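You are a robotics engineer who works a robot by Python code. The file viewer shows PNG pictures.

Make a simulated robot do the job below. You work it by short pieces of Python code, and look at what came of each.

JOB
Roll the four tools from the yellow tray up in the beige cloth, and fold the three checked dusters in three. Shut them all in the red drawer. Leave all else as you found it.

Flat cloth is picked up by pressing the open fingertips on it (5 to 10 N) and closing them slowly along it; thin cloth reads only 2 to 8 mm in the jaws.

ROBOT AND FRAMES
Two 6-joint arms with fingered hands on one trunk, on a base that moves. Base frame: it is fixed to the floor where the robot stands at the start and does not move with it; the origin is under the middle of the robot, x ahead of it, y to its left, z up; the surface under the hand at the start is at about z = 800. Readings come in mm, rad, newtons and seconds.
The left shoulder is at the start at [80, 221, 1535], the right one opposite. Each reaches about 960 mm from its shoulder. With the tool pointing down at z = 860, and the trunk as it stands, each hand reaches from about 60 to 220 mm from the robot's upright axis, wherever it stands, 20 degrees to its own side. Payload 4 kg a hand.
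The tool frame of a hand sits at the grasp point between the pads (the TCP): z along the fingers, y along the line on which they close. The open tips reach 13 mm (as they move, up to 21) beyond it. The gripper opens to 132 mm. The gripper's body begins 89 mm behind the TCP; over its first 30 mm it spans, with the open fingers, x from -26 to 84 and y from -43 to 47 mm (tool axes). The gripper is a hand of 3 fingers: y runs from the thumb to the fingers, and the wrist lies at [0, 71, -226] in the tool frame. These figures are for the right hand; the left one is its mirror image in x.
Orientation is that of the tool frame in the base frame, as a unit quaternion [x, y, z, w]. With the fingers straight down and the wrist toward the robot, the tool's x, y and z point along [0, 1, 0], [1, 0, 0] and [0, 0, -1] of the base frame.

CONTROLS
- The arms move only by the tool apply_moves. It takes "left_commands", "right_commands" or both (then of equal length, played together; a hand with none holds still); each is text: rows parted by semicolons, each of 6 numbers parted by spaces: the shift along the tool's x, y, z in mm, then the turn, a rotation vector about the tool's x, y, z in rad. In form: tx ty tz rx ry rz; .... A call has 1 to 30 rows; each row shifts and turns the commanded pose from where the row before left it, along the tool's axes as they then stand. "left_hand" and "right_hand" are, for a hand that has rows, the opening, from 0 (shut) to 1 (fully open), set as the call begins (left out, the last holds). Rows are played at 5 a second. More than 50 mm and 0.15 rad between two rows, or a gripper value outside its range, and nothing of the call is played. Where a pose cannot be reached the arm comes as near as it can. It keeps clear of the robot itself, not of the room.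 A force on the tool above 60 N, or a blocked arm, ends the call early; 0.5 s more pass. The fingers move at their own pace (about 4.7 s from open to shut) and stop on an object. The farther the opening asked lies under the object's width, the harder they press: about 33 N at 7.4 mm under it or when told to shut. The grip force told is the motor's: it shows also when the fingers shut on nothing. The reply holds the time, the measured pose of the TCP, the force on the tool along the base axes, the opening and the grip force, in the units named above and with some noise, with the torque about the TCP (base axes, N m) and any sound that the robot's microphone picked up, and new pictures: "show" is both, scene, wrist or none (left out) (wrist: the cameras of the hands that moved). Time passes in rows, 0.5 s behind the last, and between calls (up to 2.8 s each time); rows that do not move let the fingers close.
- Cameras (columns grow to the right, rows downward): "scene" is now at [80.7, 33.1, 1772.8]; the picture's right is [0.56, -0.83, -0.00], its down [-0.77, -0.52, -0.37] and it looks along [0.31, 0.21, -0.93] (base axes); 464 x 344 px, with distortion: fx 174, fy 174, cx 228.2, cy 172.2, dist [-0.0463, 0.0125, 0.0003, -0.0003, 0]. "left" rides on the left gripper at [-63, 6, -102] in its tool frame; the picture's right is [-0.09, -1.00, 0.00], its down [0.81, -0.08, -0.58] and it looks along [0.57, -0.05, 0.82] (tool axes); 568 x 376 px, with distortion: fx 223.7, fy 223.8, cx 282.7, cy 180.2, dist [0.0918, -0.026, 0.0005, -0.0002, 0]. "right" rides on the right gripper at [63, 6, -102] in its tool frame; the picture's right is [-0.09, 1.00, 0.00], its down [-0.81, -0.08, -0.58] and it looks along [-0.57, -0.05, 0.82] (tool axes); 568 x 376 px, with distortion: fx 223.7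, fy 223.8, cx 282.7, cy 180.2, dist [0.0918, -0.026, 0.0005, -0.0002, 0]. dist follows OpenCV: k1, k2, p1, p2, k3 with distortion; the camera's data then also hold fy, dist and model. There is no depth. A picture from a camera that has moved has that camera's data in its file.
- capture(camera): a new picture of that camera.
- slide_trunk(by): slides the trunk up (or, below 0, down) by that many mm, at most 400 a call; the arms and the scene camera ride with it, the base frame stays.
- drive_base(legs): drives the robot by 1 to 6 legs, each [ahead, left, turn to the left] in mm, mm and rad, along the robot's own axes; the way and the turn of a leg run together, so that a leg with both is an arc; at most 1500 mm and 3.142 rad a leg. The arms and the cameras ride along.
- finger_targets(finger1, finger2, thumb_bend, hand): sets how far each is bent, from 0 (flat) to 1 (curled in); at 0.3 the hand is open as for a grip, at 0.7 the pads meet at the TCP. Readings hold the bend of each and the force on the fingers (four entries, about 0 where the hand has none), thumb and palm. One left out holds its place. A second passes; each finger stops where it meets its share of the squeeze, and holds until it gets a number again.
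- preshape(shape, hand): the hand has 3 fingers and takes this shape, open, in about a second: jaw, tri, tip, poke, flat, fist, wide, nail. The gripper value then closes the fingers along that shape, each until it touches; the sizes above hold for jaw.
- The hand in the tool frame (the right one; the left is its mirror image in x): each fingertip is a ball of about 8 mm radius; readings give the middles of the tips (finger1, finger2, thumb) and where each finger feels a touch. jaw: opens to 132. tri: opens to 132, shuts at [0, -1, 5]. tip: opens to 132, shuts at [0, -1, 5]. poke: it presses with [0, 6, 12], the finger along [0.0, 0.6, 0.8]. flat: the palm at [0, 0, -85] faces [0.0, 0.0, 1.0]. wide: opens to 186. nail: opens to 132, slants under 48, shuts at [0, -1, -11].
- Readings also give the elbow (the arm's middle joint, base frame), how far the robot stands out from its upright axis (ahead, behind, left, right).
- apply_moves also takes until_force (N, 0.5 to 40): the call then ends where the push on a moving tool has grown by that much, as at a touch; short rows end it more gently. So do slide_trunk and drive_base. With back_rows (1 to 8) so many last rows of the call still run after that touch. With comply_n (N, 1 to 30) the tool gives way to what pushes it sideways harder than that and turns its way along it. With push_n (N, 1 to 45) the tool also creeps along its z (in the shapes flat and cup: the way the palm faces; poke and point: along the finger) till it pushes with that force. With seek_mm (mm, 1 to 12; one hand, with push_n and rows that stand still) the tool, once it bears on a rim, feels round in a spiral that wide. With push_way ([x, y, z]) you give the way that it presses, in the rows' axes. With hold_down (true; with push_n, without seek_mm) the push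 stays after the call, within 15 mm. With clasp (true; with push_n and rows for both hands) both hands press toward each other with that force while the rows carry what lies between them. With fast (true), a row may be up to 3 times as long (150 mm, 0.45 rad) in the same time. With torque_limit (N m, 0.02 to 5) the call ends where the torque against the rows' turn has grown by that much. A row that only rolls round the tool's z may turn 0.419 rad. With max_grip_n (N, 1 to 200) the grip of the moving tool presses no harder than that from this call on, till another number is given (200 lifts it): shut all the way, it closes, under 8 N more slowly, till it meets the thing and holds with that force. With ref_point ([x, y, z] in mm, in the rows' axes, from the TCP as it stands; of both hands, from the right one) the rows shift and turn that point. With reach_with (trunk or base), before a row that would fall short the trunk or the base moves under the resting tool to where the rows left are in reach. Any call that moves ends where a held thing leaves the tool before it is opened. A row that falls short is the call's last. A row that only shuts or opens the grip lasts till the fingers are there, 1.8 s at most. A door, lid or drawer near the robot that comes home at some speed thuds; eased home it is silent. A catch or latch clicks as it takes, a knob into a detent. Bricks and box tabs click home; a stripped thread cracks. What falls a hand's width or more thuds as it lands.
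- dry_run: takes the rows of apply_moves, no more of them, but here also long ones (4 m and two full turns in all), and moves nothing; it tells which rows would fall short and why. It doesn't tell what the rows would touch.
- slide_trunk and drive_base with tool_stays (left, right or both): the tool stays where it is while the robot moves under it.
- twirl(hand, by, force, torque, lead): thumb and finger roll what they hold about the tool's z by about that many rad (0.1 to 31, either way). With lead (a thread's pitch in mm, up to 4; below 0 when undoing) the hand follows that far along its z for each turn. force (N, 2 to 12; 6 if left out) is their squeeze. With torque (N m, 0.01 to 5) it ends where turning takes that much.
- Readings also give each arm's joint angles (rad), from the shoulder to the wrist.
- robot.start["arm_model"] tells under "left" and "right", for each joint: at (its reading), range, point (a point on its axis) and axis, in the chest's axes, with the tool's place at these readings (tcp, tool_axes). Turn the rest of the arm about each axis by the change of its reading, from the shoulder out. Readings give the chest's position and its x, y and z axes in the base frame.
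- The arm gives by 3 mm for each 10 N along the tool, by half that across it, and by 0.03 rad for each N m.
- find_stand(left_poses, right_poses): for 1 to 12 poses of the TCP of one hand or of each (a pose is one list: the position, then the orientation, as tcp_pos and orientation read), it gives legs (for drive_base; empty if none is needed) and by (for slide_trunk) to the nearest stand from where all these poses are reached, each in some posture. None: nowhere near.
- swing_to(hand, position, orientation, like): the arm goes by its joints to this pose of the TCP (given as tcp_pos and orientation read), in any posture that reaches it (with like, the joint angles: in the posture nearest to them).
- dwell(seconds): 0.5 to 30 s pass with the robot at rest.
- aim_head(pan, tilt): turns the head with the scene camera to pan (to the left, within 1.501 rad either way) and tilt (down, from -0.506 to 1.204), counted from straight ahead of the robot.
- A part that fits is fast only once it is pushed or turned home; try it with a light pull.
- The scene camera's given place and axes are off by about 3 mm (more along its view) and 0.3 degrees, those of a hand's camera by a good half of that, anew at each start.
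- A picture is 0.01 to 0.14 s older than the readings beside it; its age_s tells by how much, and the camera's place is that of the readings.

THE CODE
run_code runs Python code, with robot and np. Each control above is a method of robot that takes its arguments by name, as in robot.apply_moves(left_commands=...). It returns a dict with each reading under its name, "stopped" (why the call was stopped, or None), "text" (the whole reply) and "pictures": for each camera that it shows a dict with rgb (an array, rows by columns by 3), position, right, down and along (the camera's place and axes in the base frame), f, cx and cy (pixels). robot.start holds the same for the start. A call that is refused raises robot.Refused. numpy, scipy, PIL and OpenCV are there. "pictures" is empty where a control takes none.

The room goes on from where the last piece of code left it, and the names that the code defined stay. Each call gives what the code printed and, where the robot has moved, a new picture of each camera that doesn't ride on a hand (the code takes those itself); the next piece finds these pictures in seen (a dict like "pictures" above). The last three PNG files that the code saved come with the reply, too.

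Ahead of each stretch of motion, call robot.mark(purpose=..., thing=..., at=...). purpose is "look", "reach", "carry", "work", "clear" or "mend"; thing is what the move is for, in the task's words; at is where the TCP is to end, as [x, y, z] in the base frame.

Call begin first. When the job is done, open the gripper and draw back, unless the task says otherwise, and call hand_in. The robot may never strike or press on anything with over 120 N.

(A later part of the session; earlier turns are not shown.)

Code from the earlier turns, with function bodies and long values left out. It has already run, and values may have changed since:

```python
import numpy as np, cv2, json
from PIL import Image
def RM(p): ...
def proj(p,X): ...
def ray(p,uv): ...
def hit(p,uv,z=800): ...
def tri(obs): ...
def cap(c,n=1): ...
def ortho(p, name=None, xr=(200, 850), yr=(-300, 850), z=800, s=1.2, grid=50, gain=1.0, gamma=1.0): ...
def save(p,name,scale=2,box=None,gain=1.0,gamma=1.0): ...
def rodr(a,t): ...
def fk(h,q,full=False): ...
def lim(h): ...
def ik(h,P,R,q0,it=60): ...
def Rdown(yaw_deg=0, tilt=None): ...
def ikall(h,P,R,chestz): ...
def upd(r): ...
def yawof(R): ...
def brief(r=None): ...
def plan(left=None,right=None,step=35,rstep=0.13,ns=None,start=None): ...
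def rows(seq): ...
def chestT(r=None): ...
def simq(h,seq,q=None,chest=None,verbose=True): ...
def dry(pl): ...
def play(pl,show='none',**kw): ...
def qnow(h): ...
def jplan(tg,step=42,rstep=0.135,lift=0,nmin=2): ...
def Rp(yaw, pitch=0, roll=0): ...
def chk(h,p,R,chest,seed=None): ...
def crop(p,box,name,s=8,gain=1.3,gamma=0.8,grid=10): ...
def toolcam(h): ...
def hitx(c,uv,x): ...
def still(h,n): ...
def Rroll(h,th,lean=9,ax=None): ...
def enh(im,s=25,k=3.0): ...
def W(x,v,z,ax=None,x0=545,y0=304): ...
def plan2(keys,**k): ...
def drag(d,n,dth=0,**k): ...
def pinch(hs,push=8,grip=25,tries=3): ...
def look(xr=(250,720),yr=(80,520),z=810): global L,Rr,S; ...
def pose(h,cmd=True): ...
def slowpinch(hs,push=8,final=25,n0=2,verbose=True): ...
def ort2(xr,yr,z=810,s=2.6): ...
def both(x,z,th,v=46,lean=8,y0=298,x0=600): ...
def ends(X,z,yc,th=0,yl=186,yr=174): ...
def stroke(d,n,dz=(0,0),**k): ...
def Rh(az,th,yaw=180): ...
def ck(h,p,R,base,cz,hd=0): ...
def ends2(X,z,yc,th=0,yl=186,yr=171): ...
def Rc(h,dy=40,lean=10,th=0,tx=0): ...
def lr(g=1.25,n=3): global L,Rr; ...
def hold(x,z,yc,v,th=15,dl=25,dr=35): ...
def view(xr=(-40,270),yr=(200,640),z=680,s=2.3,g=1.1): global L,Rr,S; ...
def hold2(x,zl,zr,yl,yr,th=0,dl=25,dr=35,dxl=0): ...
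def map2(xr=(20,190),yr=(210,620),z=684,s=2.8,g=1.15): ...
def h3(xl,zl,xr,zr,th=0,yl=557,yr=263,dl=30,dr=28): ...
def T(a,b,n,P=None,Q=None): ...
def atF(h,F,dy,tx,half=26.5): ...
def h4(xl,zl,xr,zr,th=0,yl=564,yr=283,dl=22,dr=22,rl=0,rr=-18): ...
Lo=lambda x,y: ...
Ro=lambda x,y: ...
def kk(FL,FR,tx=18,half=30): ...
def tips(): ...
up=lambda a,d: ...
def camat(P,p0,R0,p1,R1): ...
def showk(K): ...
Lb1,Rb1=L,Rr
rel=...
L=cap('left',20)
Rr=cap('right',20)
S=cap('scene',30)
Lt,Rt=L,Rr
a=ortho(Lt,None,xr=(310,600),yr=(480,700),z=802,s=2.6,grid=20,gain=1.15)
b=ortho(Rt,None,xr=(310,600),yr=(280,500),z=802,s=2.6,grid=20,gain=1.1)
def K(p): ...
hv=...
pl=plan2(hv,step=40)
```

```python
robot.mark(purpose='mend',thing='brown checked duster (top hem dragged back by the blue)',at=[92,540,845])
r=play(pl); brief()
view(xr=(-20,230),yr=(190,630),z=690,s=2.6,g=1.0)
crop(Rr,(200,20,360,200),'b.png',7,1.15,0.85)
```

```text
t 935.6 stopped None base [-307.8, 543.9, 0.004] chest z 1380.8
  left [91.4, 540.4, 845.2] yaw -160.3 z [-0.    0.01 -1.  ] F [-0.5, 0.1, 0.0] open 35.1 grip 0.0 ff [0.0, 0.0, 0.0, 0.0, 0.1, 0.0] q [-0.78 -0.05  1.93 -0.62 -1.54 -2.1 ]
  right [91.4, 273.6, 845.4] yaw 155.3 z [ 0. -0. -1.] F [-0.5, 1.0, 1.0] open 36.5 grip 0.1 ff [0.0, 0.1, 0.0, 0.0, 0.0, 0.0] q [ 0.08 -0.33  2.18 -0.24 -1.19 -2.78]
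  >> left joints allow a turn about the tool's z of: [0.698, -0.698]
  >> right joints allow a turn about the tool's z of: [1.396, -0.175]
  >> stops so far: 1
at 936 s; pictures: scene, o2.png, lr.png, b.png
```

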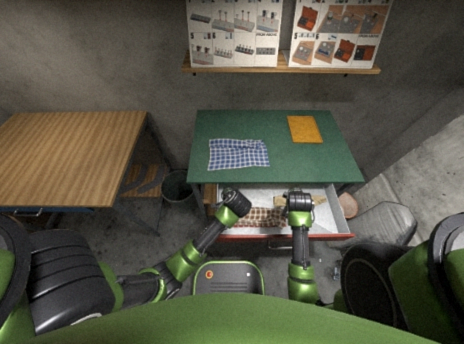

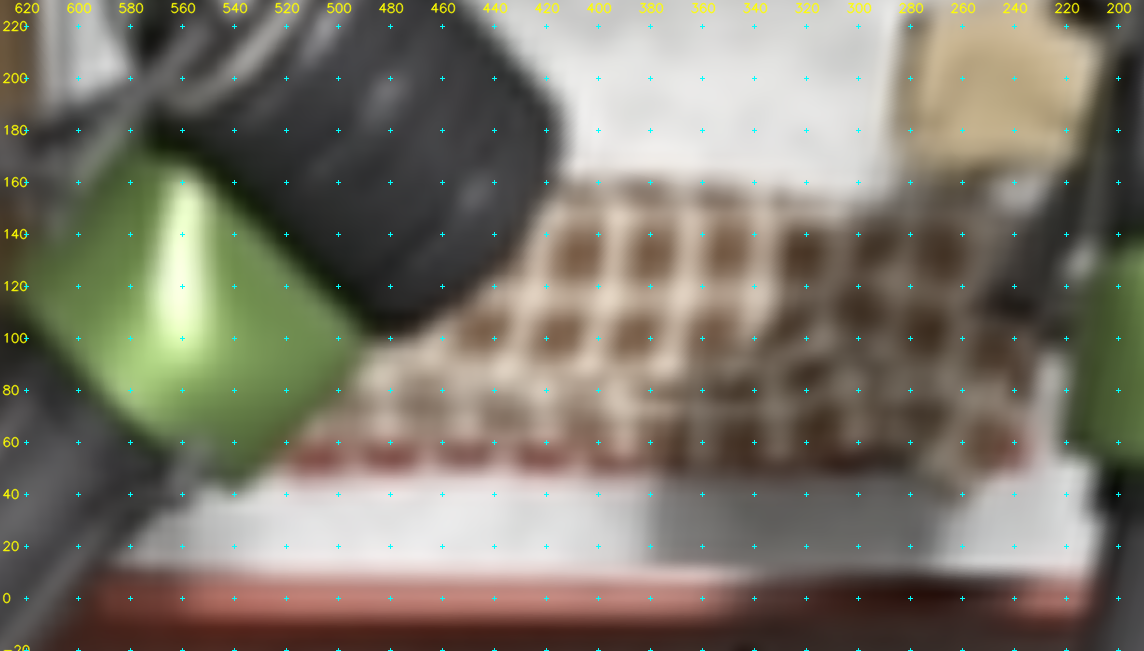

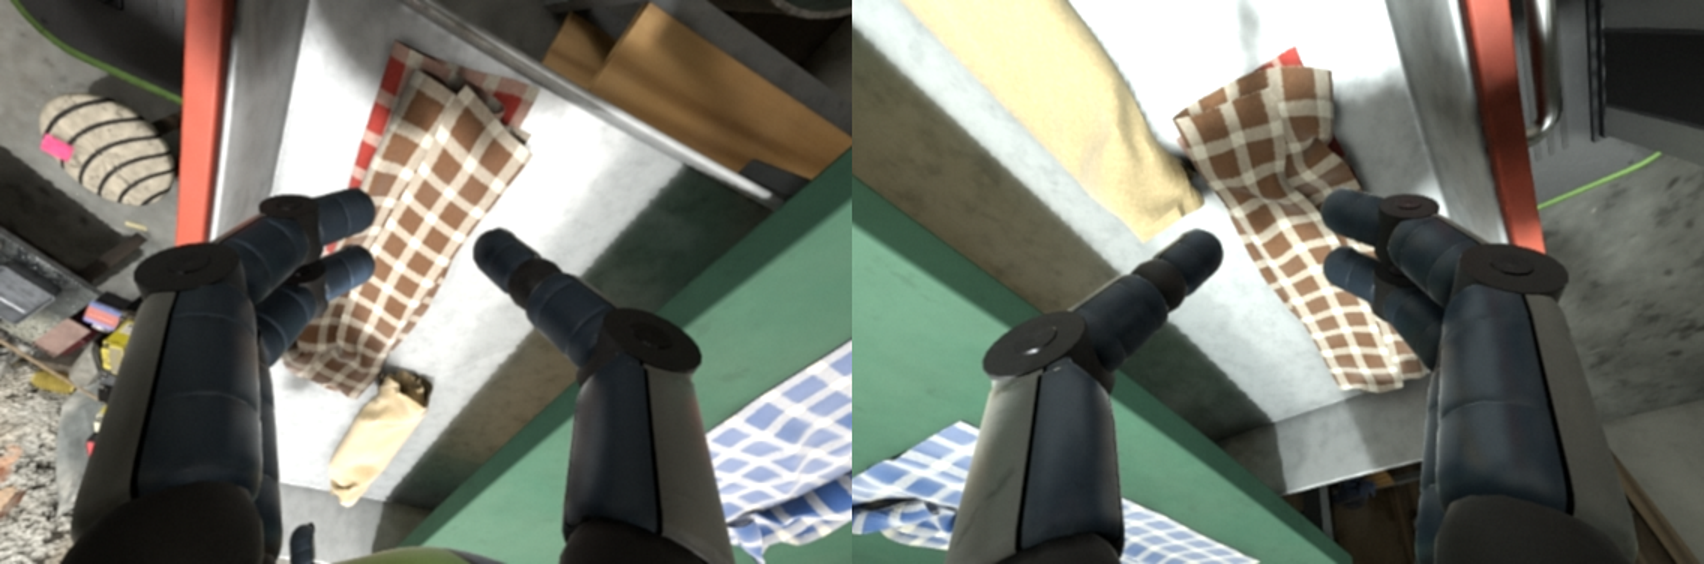

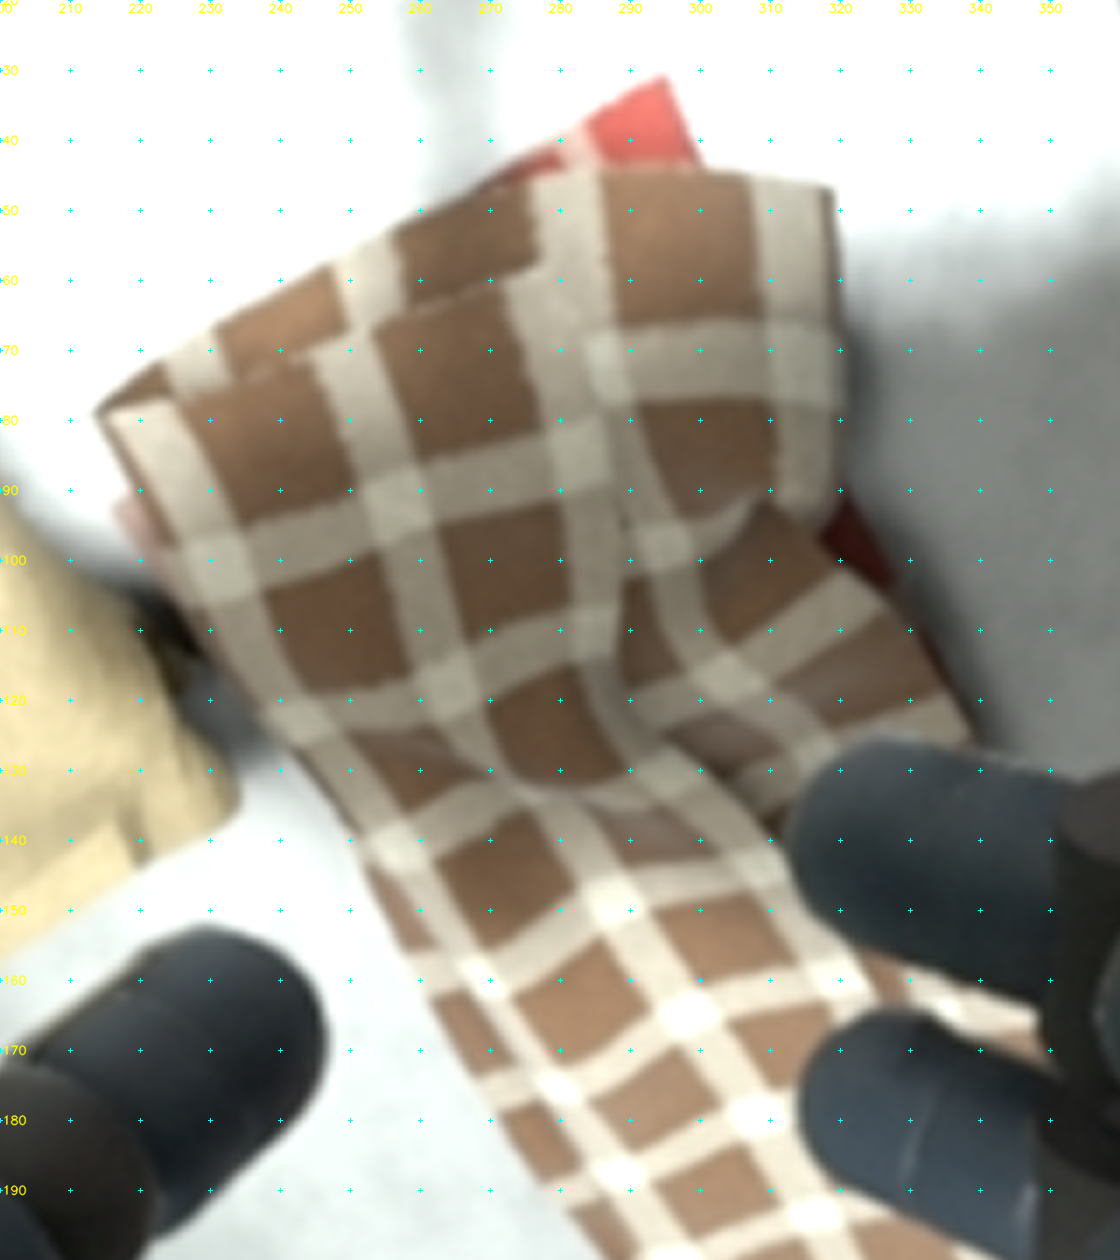

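```python
L=cap('left',40); Rr=cap('right',40)
map2(xr=(20,200),yr=(200,620),z=692,s=2.8,g=1.05)
crop(L,(215,20,375,190),'a.png',7,1.15,0.85)
crop(L,(170,170,300,290),'b.png',9,1.2,0.85)
```

```text
at 936 s; pictures: o.png, a.png, b.png
```

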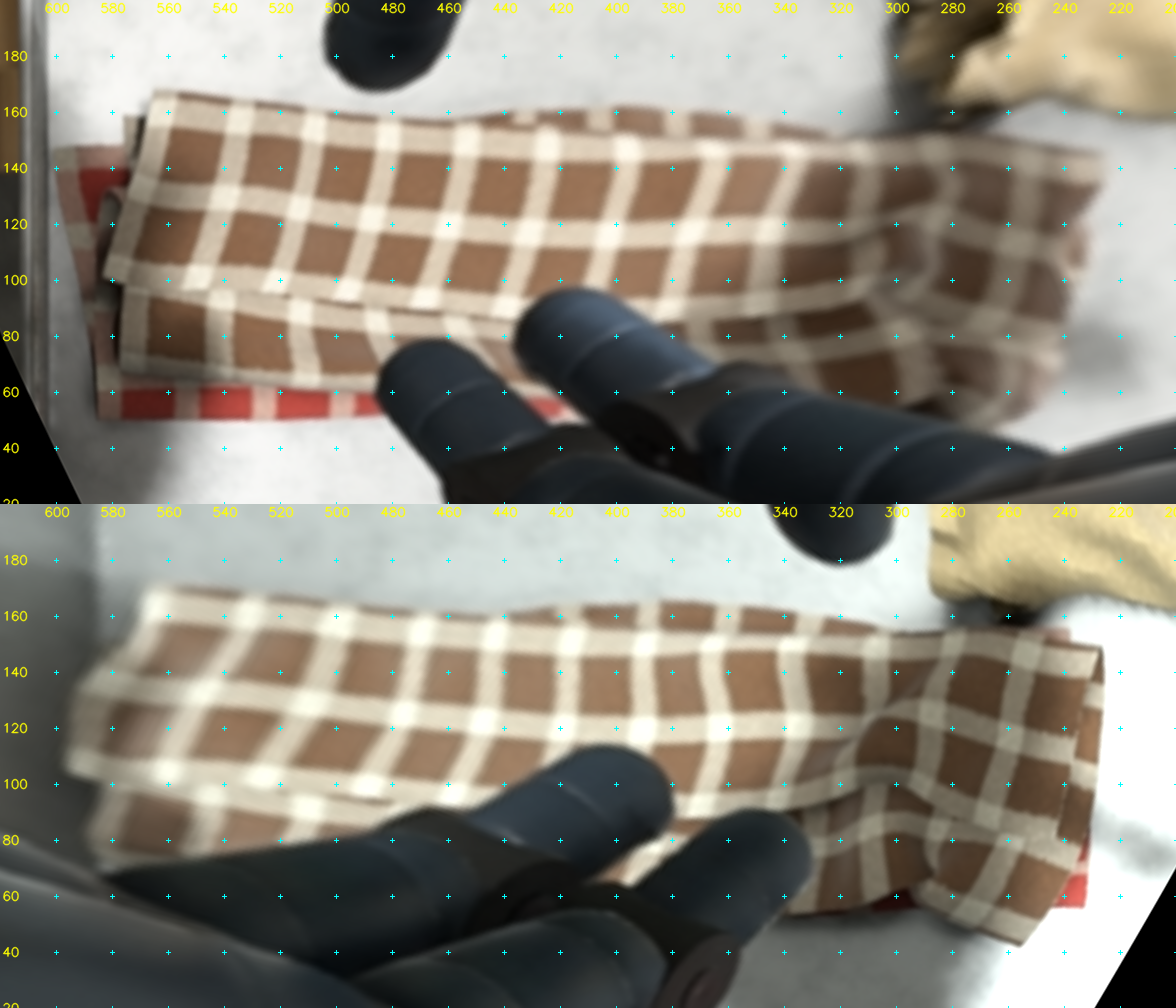

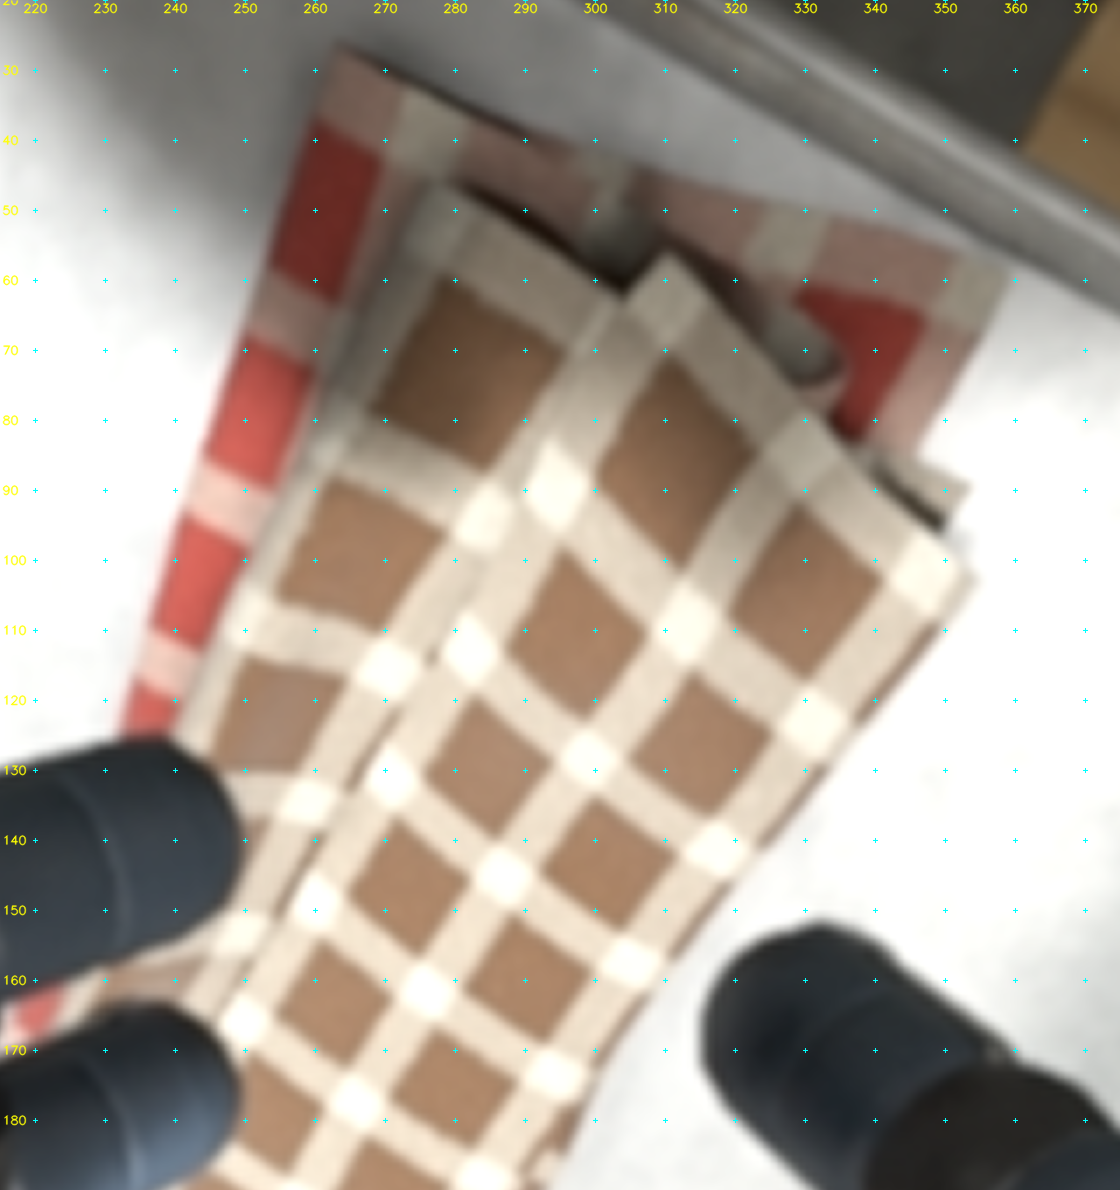

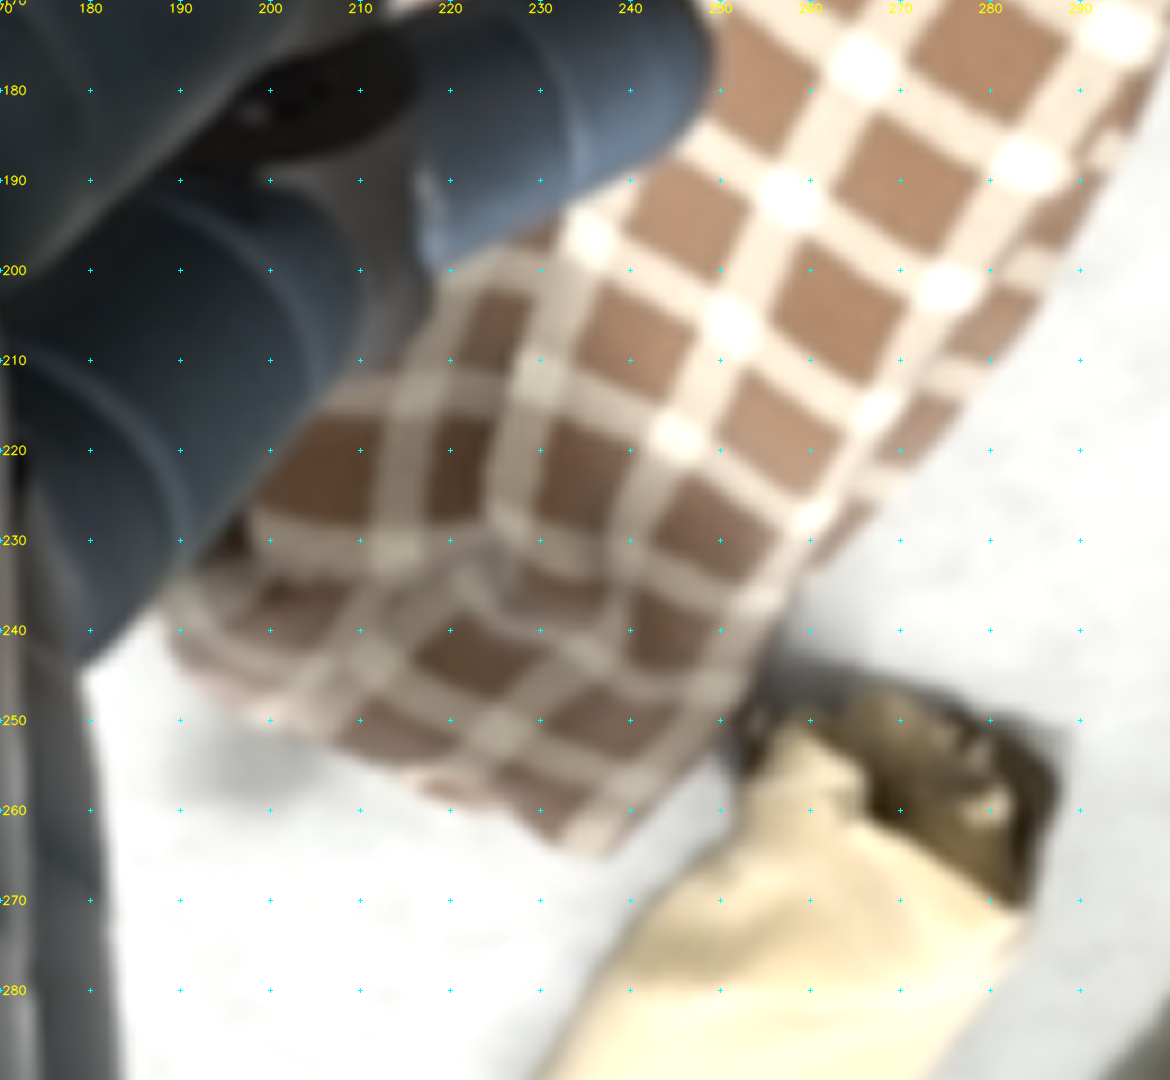

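```python
for n,a,b in [('hem c7',(318,160),(235.5,197)),('hem c8',(310,143),(230,211.5)),('hem c9',(295,128),(226.5,227)),('hem c10',(285,110),(221,234)),('hem c11',(284,85),(211,243.5)),
              ('r1 c8',(288,149),(245,218.5)),('r1 c10',(264,118),(236,242.5)),('r1 c11',(257,93),(225,252)),('mid c9',(302,117),(214,231))]:
    T(a,b,n)
crop(Rr,(300,190,400,270),'b.png',10,1.0,1.0)
```

```text
hem c7 [ 93. 374. 684.] [1.8 1.6]
hem c8 [ 93. 345. 687.] [0.6 0.5]
hem c9 [ 98. 315. 692.] [1.3 1. ]
hem c10 [ 97. 292. 689.] [2.8 1.9]
hem c11 [ 86. 268. 693.] [1.3 0.8]
r1 c8 [120. 339. 685.] [1.3 1.1]
r1 c10 [124. 287. 693.] [1.1 0.8]
r1 c11 [114. 260. 696.] [1.7 1.1]
mid c9 [ 83. 306. 698.] [2.3 1.7]
at 936 s; pictures: b.png
```

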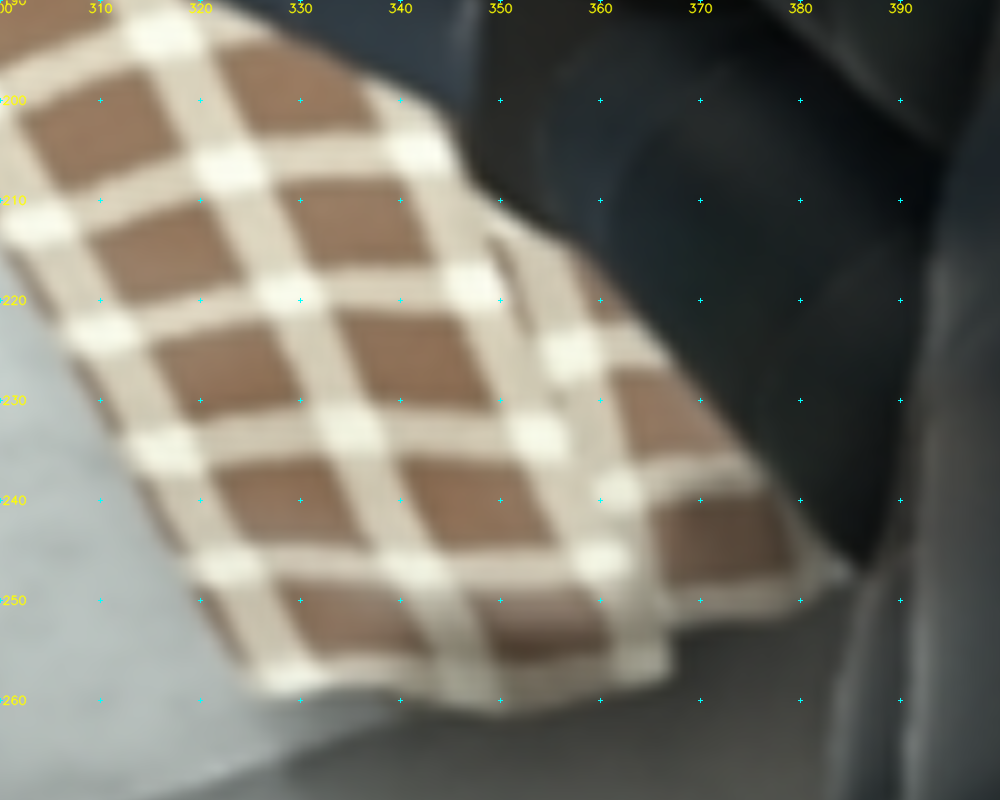

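```python
for n,a,b in [('hem c0',(364,256),(310,61)),('hem c1',(360,246),(294,90)),('hem c2',(353.5,233.5),(282,113)),('hem c3',(347.5,218.5),(271,131)),('hem c4',(341.5,205),(260,149)),
              ('r1 c1',(342,246.5),(312.5,109)),('r1 c2',(335,233),(299.5,128)),('r1 c3',(328.5,219),(287,145)),('mid c1',(362,239),(283.5,94)),('mid c2',(357,226),(270.5,115.5))]:
    T(a,b,n)
def kk(FL,FR,tx=18,half=26): return atF('left',FL,15,tx,half),atF('right',FR,20,tx,half)
s0=kk(np.array([104,510,730.]),np.array([103,312,730.])); s1=kk(np.array([104,510,697.]),np.array([104,312,695.])); s2=kk(np.array([73,510,697.]),np.array([73,312,697.]))
dry(plan(left=[s0[0],s1[0],s2[0]],right=[s0[1],s1[1],s2[1]],step=[30,9,6]))
```

```text
hem c0 [104. 580. 698.] [1.2 2.2]
hem c1 [102. 550. 699.] [1.1 1.7]
hem c2 [101. 522. 695.] [1.1 1.6]
hem c3 [ 99. 494. 687.] [0.9 1.2]
hem c4 [ 96. 464. 685.] [1.2 1.4]
r1 c1 [129. 541. 696.] [0.8 1.2]
r1 c2 [128. 513. 689.] [0.9 1.3]
r1 c3 [126. 484. 683.] [1.1 1.4]
mid c1 [ 94. 541. 695.] [1.  1.6]
mid c2 [ 91. 513. 691.] [1.1 1.6]
every row is in reach
left fingertips at the last pose, as now bent (base frame): [[70.0, 521.0, 697.0], [76.0, 498.0, 696.0], [121.0, 523.0, 714.0]]
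right fingertips at the last pose, as now bent (base frame): [[68.0, 301.0, 697.0], [76.0, 323.0, 697.0], [119.0, 295.0, 714.0]]
at 936 s; pictures: scene
```

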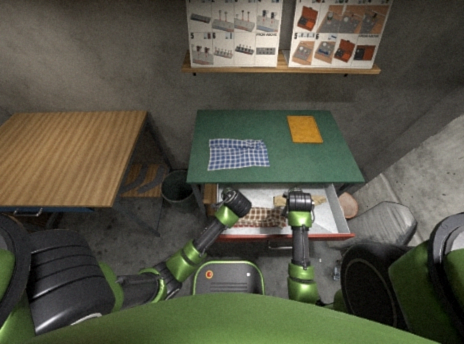

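```python
s0=kk(np.array([103,512,728.]),np.array([101,312,728.])); s1=kk(np.array([103,512,694.5]),np.array([101,312,694.]))
s2=kk(np.array([72,512,694.5]),np.array([71,312,695.5]))
robot.mark(purpose='mend',thing='brown checked duster (draw its top hem to the near fold)',at=[float(v) for v in s2[0][0]])
r=play(plan(left=[s0[0],s1[0]],right=[s0[1],s1[1]],step=[30,9])); brief(); tips()
lr(1.3,8)
```

```text
t 937.7 stopped None base [-307.8, 543.9, 0.004] chest z 1380.8
  left [125.0, 517.7, 706.9] yaw -164.9 z [ 0.3   0.08 -0.95] F [-0.2, 0.1, 0.1] open 35.1 grip 0.0 ff [0.0, 0.1, 0.0, 0.1, 0.0, 0.0] q [-0.91 -0.02  1.39 -1.04 -1.13 -1.61]
  right [121.4, 303.3, 707.0] yaw 159.9 z [ 0.28 -0.11 -0.95] F [-0.3, 0.9, 0.5] open 36.5 grip 0.2 ff [0.0, 0.0, 0.0, 0.0, 0.1, 0.1] q [-0.12 -0.37  1.71 -0.84 -0.55 -2.12]
  >> left joints allow a turn about the tool's z of: [0.873, -5.061]
  >> right joints allow a turn about the tool's z of: [5.585, -0.175]
  >> stops so far: 1
left [[99.7, 523.5, 694.0], [105.7, 499.9, 693.4], [151.2, 524.2, 710.9]]
right [[95.1, 299.8, 694.5], [103.2, 322.0, 693.7], [147.1, 293.6, 710.9]]
at 938 s; pictures: scene, lr.png
```

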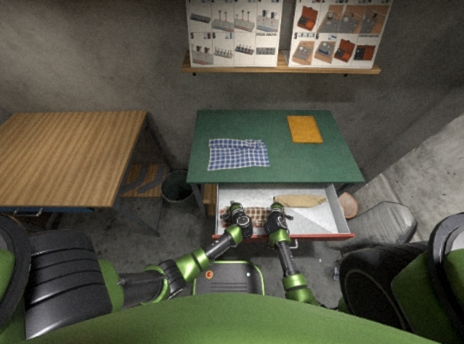

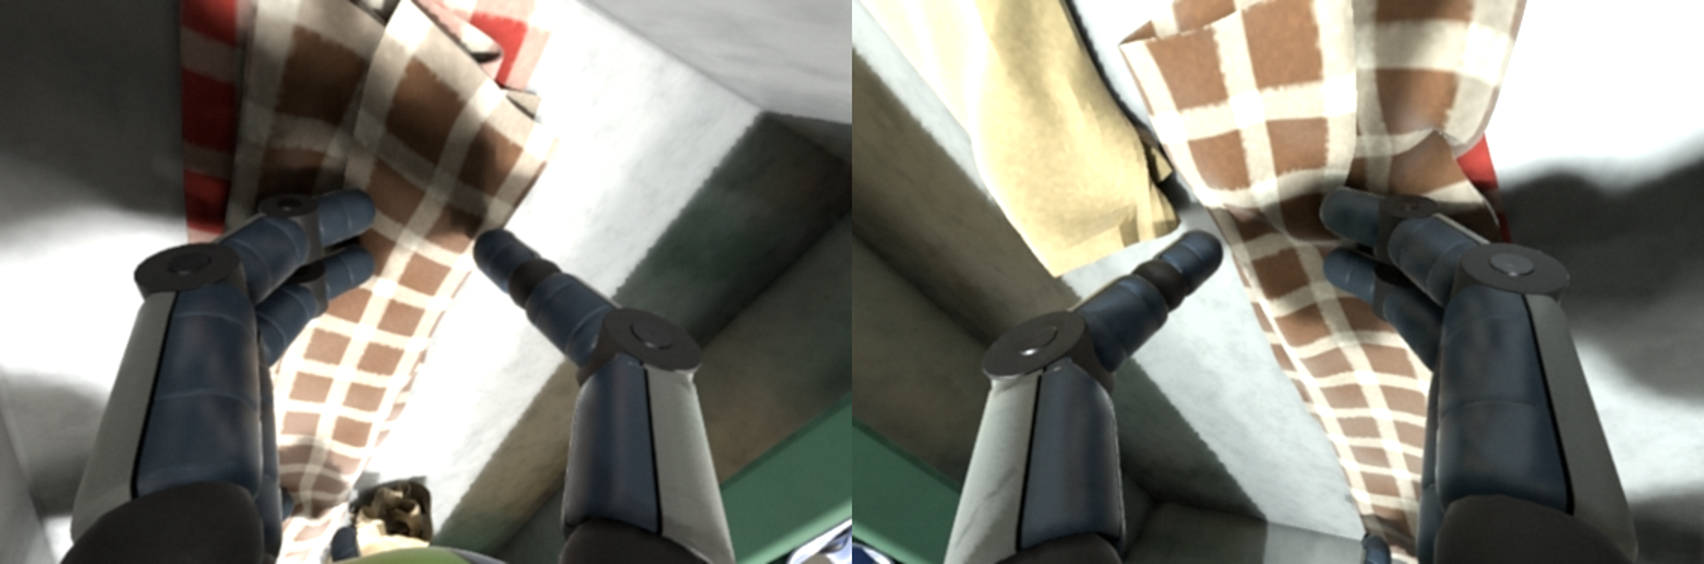

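```python
sm=kk(np.array([99,512,693.5]),np.array([98,312,692.]))
s2=kk(np.array([72,512,694.]),np.array([70,312,694.]))
r=play(plan(left=[sm[0],s2[0]],right=[sm[1],s2[1]],step=[4,6])); brief(); tips()
lr(1.3,8)
```

```text
t 939.6 stopped None base [-307.8, 543.9, 0.004] chest z 1380.8
  left [94.9, 518.3, 707.0] yaw -164.9 z [ 0.3   0.08 -0.95] F [0.3, -0.2, -0.3] open 35.1 grip 0.0 ff [0.0, 0.0, 0.0, 0.0, 0.0, 0.1] q [-0.98 -0.06  1.44 -1.04 -1.19 -1.57]
  right [92.3, 304.6, 706.5] yaw 160.0 z [ 0.3  -0.1  -0.95] F [-0.4, 0.1, 0.7] open 36.2 grip 0.1 ff [0.0, 0.0, 0.0, 0.1, 0.1, 0.1] q [-0.13 -0.45  1.75 -0.9  -0.52 -2.04]
  >> left joints allow a turn about the tool's z of: [1.047, -5.061]
  >> right joints allow a turn about the tool's z of: [5.585, -0.175]
  >> stops so far: 1
left [[69.6, 524.1, 694.1], [75.6, 500.5, 693.5], [121.1, 524.8, 711.0]]
right [[66.2, 301.0, 693.6], [74.2, 323.3, 693.1], [118.0, 295.0, 710.7]]
at 940 s; pictures: scene, lr.png
```

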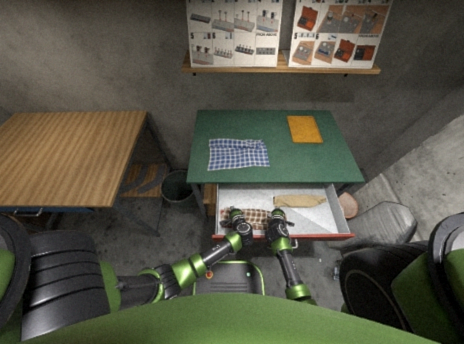

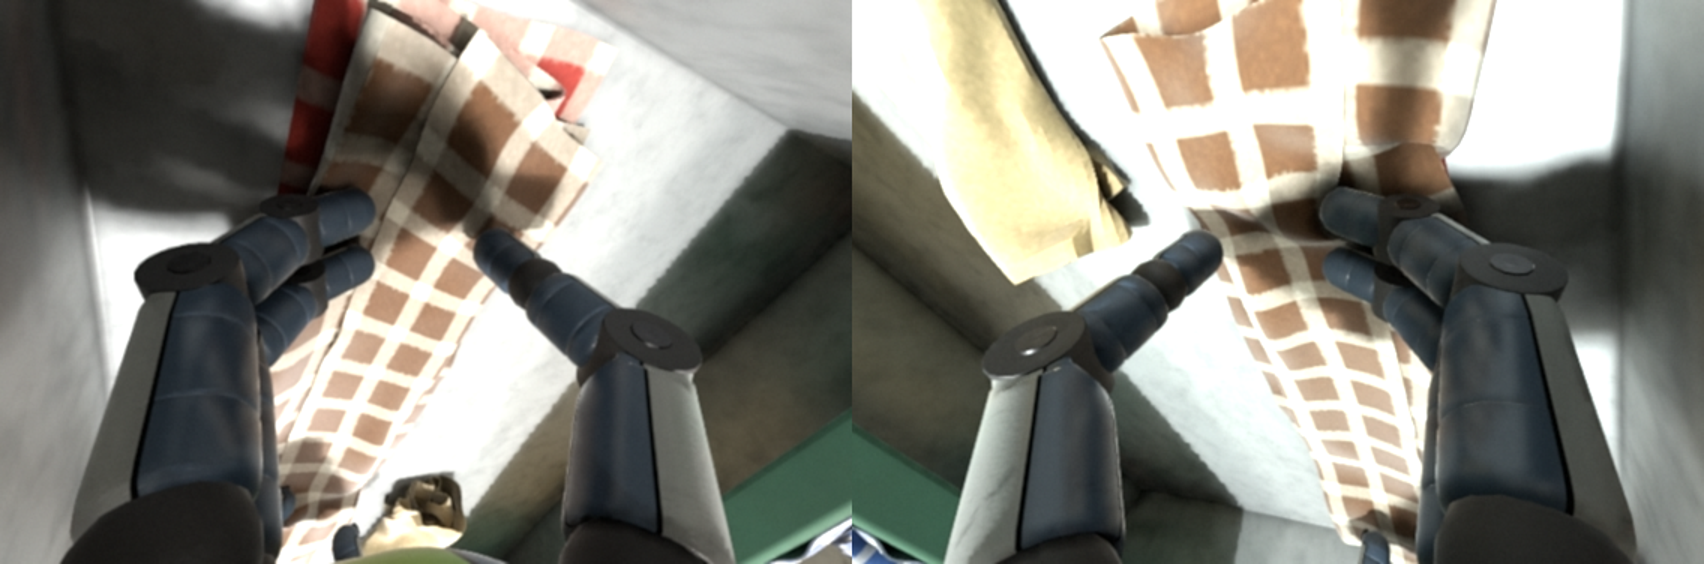

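```python
L=cap('left',30); Rr=cap('right',30)
map2(xr=(0,190),yr=(210,620),z=690,s=2.8,g=0.95)
```

```text
at 940 s; pictures: o.png
```

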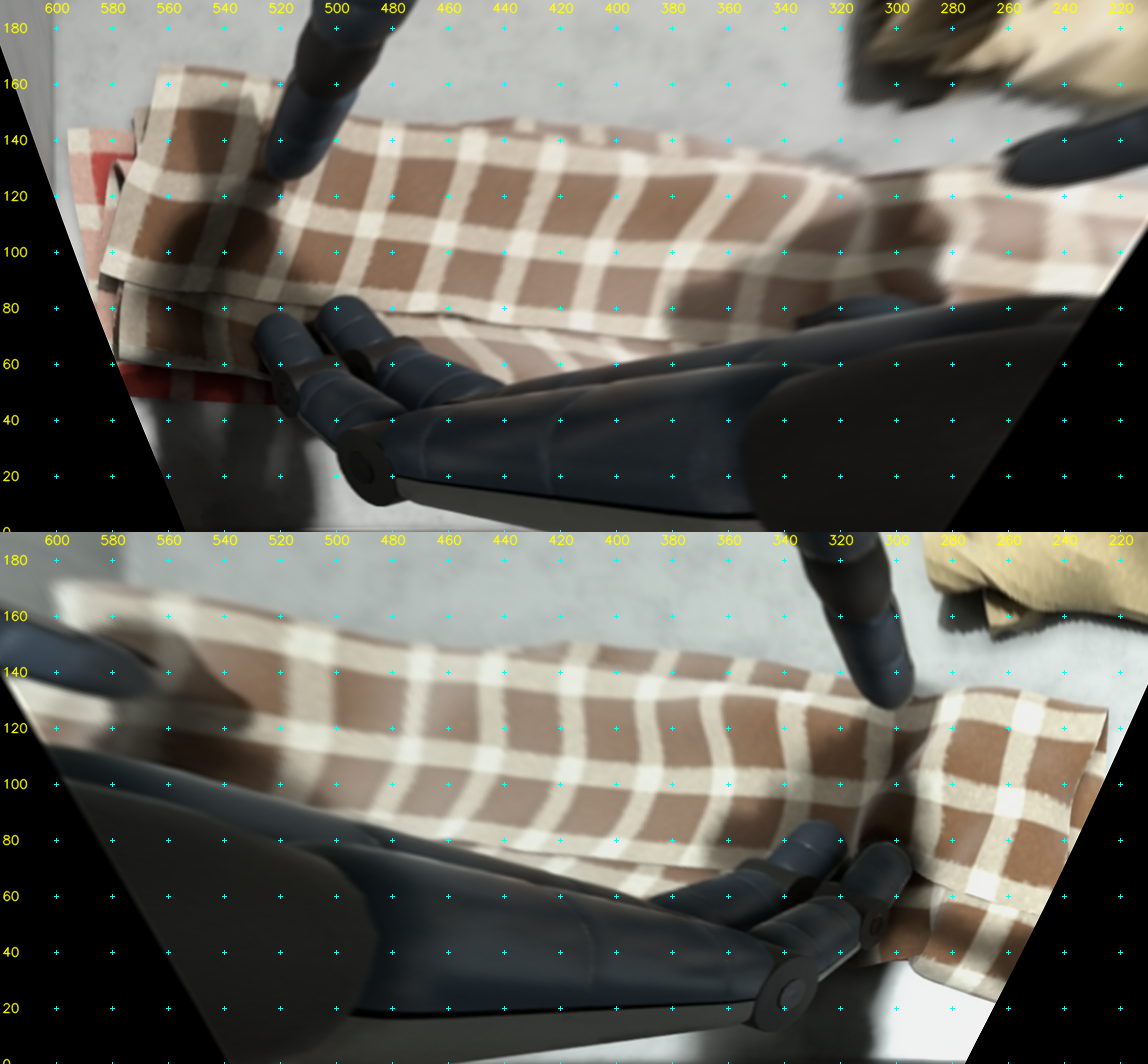

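```python
u1=kk(np.array([74,512,720.]),np.array([72,312,720.]),14)
uL=(np.array([86,532,745.]),Rc('left',15,0,0,2)); uR=(np.array([70,312,745.]),Rc('right',22,0,0,2))
pl=plan(left=[u1[0],uL],right=[u1[1],uR],step=[13,15]); dry(pl)
r=play(pl); brief(); tips()
L=cap('left',30); Rr=cap('right',30)
map2(xr=(0,190),yr=(210,620),z=690,s=2.8,g=0.95)
lr(1.1,10)
S=cap('scene',30); ortho(S,'o2.png',xr=(-20,230),yr=(190,630),z=686,s=2.4,grid=20,gain=1.1,gamma=0.9)
```

```text
every row is in reach
left fingertips at the last pose, as now bent (base frame): [[58.0, 537.0, 739.0], [64.0, 514.0, 738.0], [112.0, 539.0, 742.0]]
right fingertips at the last pose, as now bent (base frame): [[42.0, 311.0, 739.0], [51.0, 333.0, 739.0], [95.0, 302.0, 742.0]]
t 940.9 stopped None base [-307.8, 543.9, 0.004] chest z 1380.8
  left [86.0, 531.6, 745.3] yaw -164.9 z [ 0.03  0.01 -1.  ] F [-0.6, 0.1, 0.3] open 35.1 grip 0.1 ff [0.0, 0.0, 0.1, 0.0, 0.1, 0.1] q [-0.82 -0.08  1.66 -0.67 -1.26 -1.95]
  right [69.8, 312.4, 745.0] yaw 157.8 z [ 0.03 -0.02 -1.  ] F [-0.4, 0.6, 1.1] open 36.2 grip 0.0 ff [0.0, 0.1, 0.0, 0.0, 0.0, 0.0] q [-0.09 -0.41  1.94 -0.41 -0.89 -2.52]
  >> left joints allow a turn about the tool's z of: [0.698, -1.222]
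  >> right joints allow a turn about the tool's z of: [1.745, -0.175]
  >> stops so far: 1
left [[58.1, 536.7, 739.3], [64.0, 513.0, 738.7], [112.2, 538.2, 741.7]]
right [[41.1, 310.8, 739.1], [49.9, 332.8, 738.3], [95.2, 301.7, 741.5]]
at 941 s; pictures: scene, o.png, lr.png, o2.png
```

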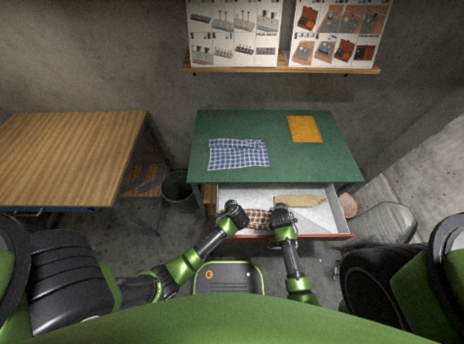

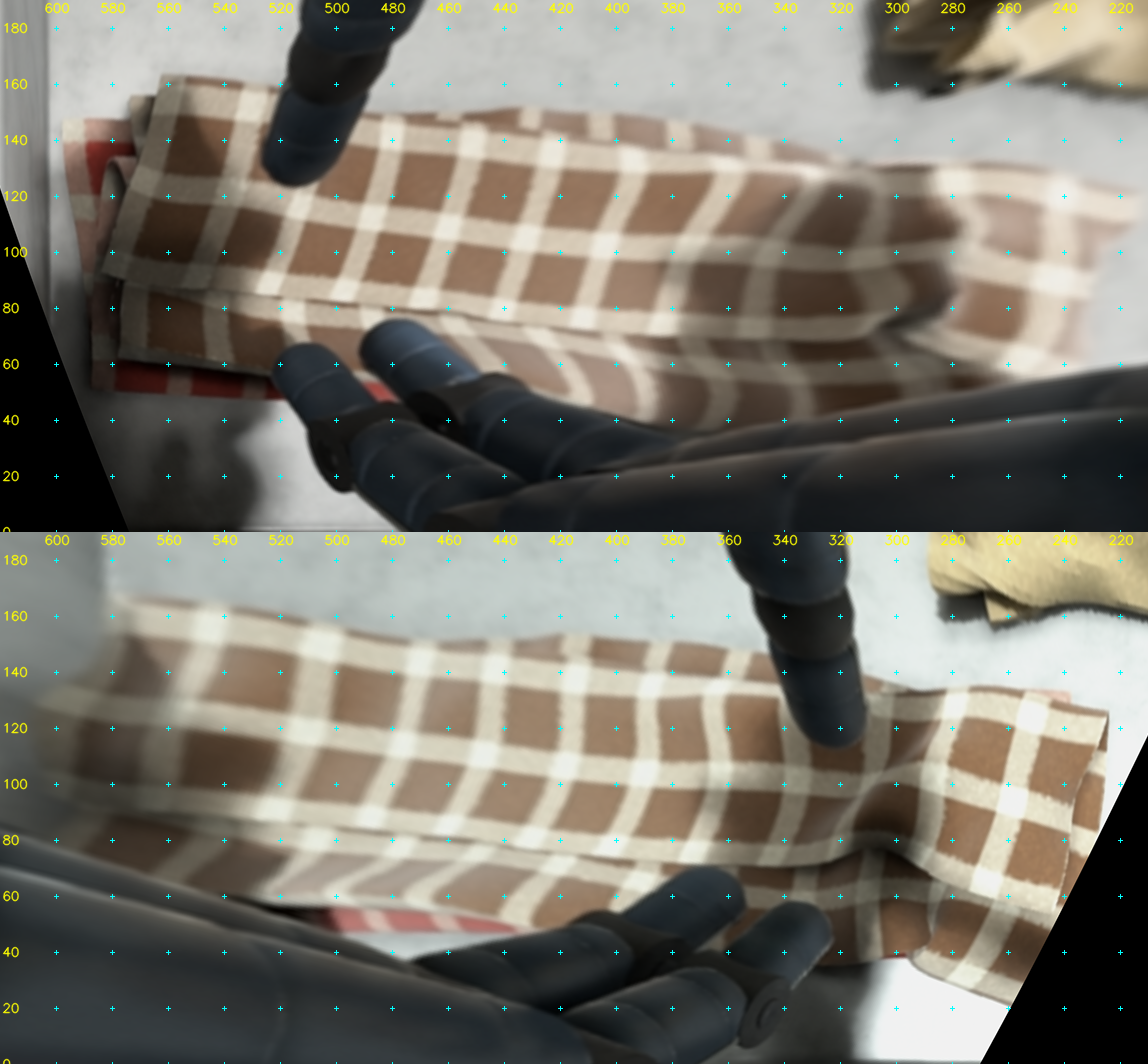

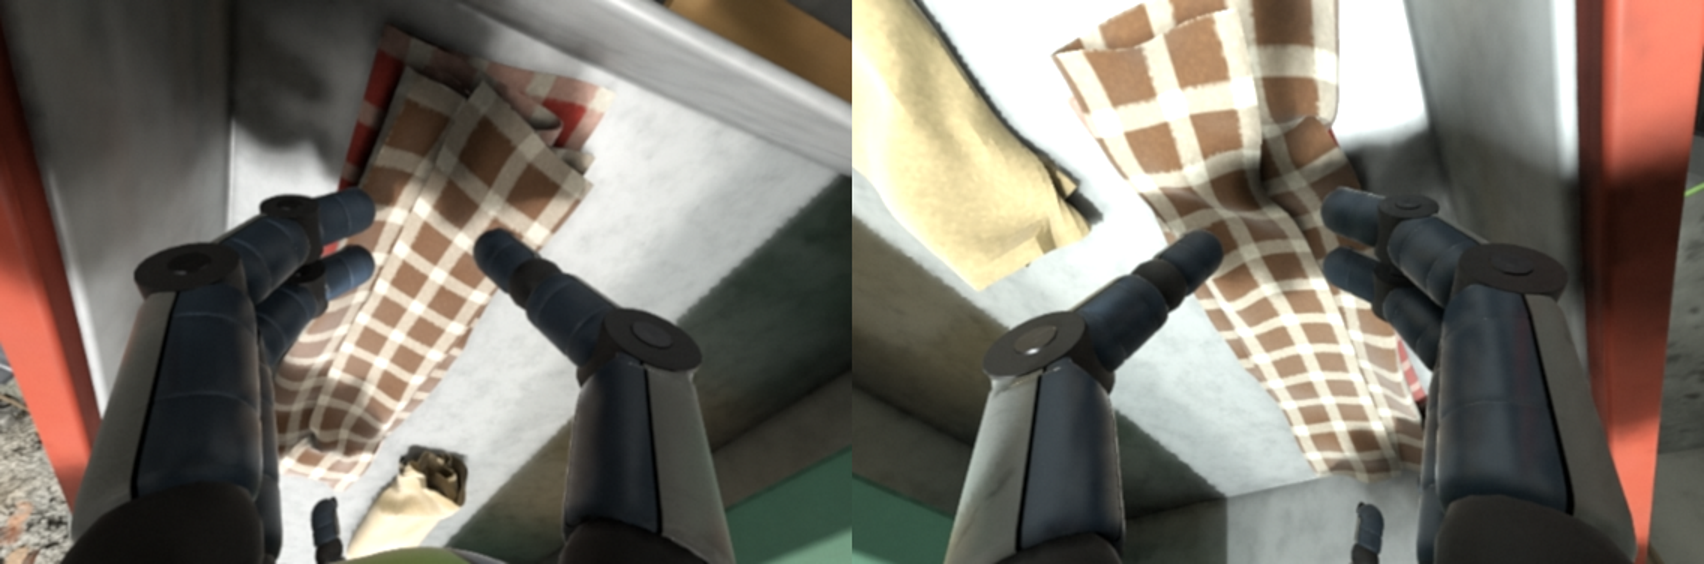

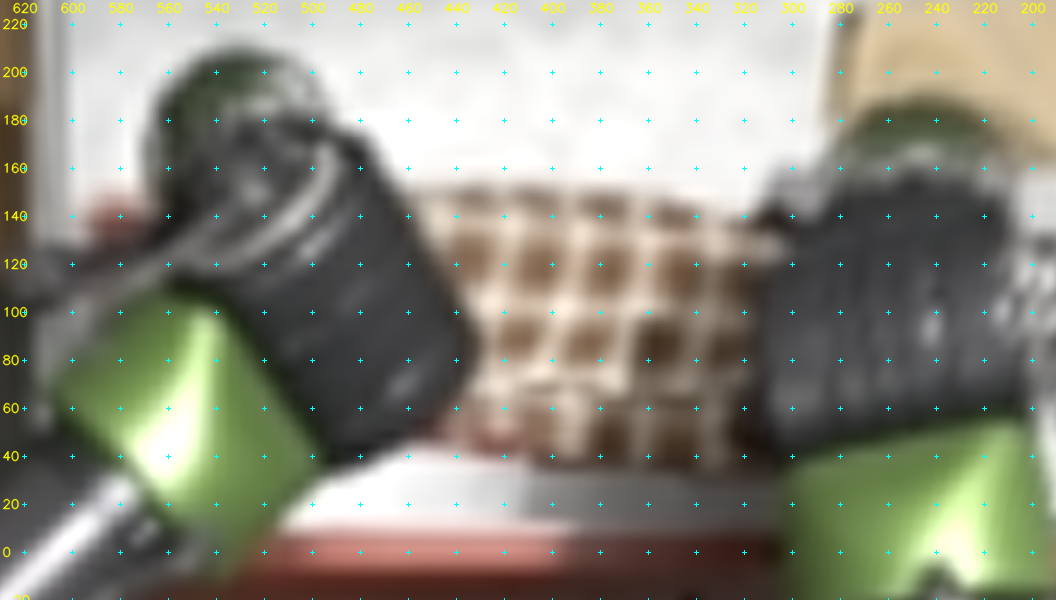

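```python
RL3=Rc('left',15,0,0,3); RR3=Rc('right',22,0,0,3)
cL=(np.array([87.5,533,699.5]),RL3); cR=(np.array([69,312,698.5]),RR3)
r=play(plan(left=[cL],right=[cR],step=10),until_force=5); brief(); tips()
La,Ra=cap('left',8),cap('right',8)
r=play(plan(left=[up(cL,[-11,-3,0]),up(cL,[-11,-3,0])],right=[up(cR,[11,-4,0]),up(cR,[11,-4,0])],ns=[4,1]),left_hand=0.09,right_hand=0.09,max_grip_n=10); brief(); tips()
lr(1.2,8)
Image.fromarray(np.clip(np.hstack([La['rgb'],Ra['rgb']])*1.2,0,255).astype(np.uint8)).resize((1704,564),Image.BICUBIC).save('a.png')
```

```text
t 943.2 stopped None base [-307.8, 543.9, 0.004] chest z 1380.8
  left [88.1, 532.9, 699.8] yaw -164.9 z [ 0.05  0.01 -1.  ] F [-0.7, 0.3, 1.9] open 35.1 grip 0.0 ff [0.0, 0.0, 0.0, 0.0, 0.0, 0.1] q [-0.82 -0.07  1.51 -0.72 -1.15 -1.85]
  right [68.8, 312.3, 698.9] yaw 157.8 z [ 0.04 -0.01 -1.  ] F [-0.1, 0.4, 1.4] open 36.2 grip 0.1 ff [0.0, 0.0, 0.0, 0.1, 0.0, 0.0] q [-0.08 -0.39  1.78 -0.45 -0.76 -2.45]
  >> left joints allow a turn about the tool's z of: [0.698, -1.745]
  >> right joints allow a turn about the tool's z of: [2.094, -0.175]
  >> stops so far: 1
left [[60.3, 538.0, 693.3], [66.2, 514.3, 692.8], [114.4, 539.5, 696.6]]
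right [[40.1, 310.7, 692.8], [48.9, 332.8, 692.4], [94.2, 301.6, 695.5]]
t 945.2 stopped None base [-307.8, 543.9, 0.004] chest z 1380.8
  left [76.0, 530.4, 698.5] yaw -164.8 z [ 0.06  0.01 -1.  ] F [-0.4, 0.1, 0.4] open 11.9 grip 6.8 ff [0.0, 0.0, 0.0, 0.0, 0.0, 0.0] q [-0.86 -0.08  1.52 -0.74 -1.17 -1.81]
  right [80.0, 308.2, 698.6] yaw 158.3 z [ 0.05 -0.02 -1.  ] F [-0.8, 1.0, 0.7] open 9.0 grip 1.8 ff [0.0, 0.0, 0.0, 0.0, 0.1, 0.0] q [-0.06 -0.37  1.76 -0.44 -0.74 -2.48]
  >> left joints allow a turn about the tool's z of: [0.873, -1.571]
  >> right joints allow a turn about the tool's z of: [2.094, -0.175]
  >> stops so far: 1
left [[65.3, 539.9, 695.7], [71.2, 517.4, 695.3], [81.6, 531.7, 698.8]]
right [[66.7, 301.0, 694.2], [74.3, 322.9, 693.3], [90.0, 304.4, 696.0]]
at 946 s; pictures: scene, lr.png, a.png
```

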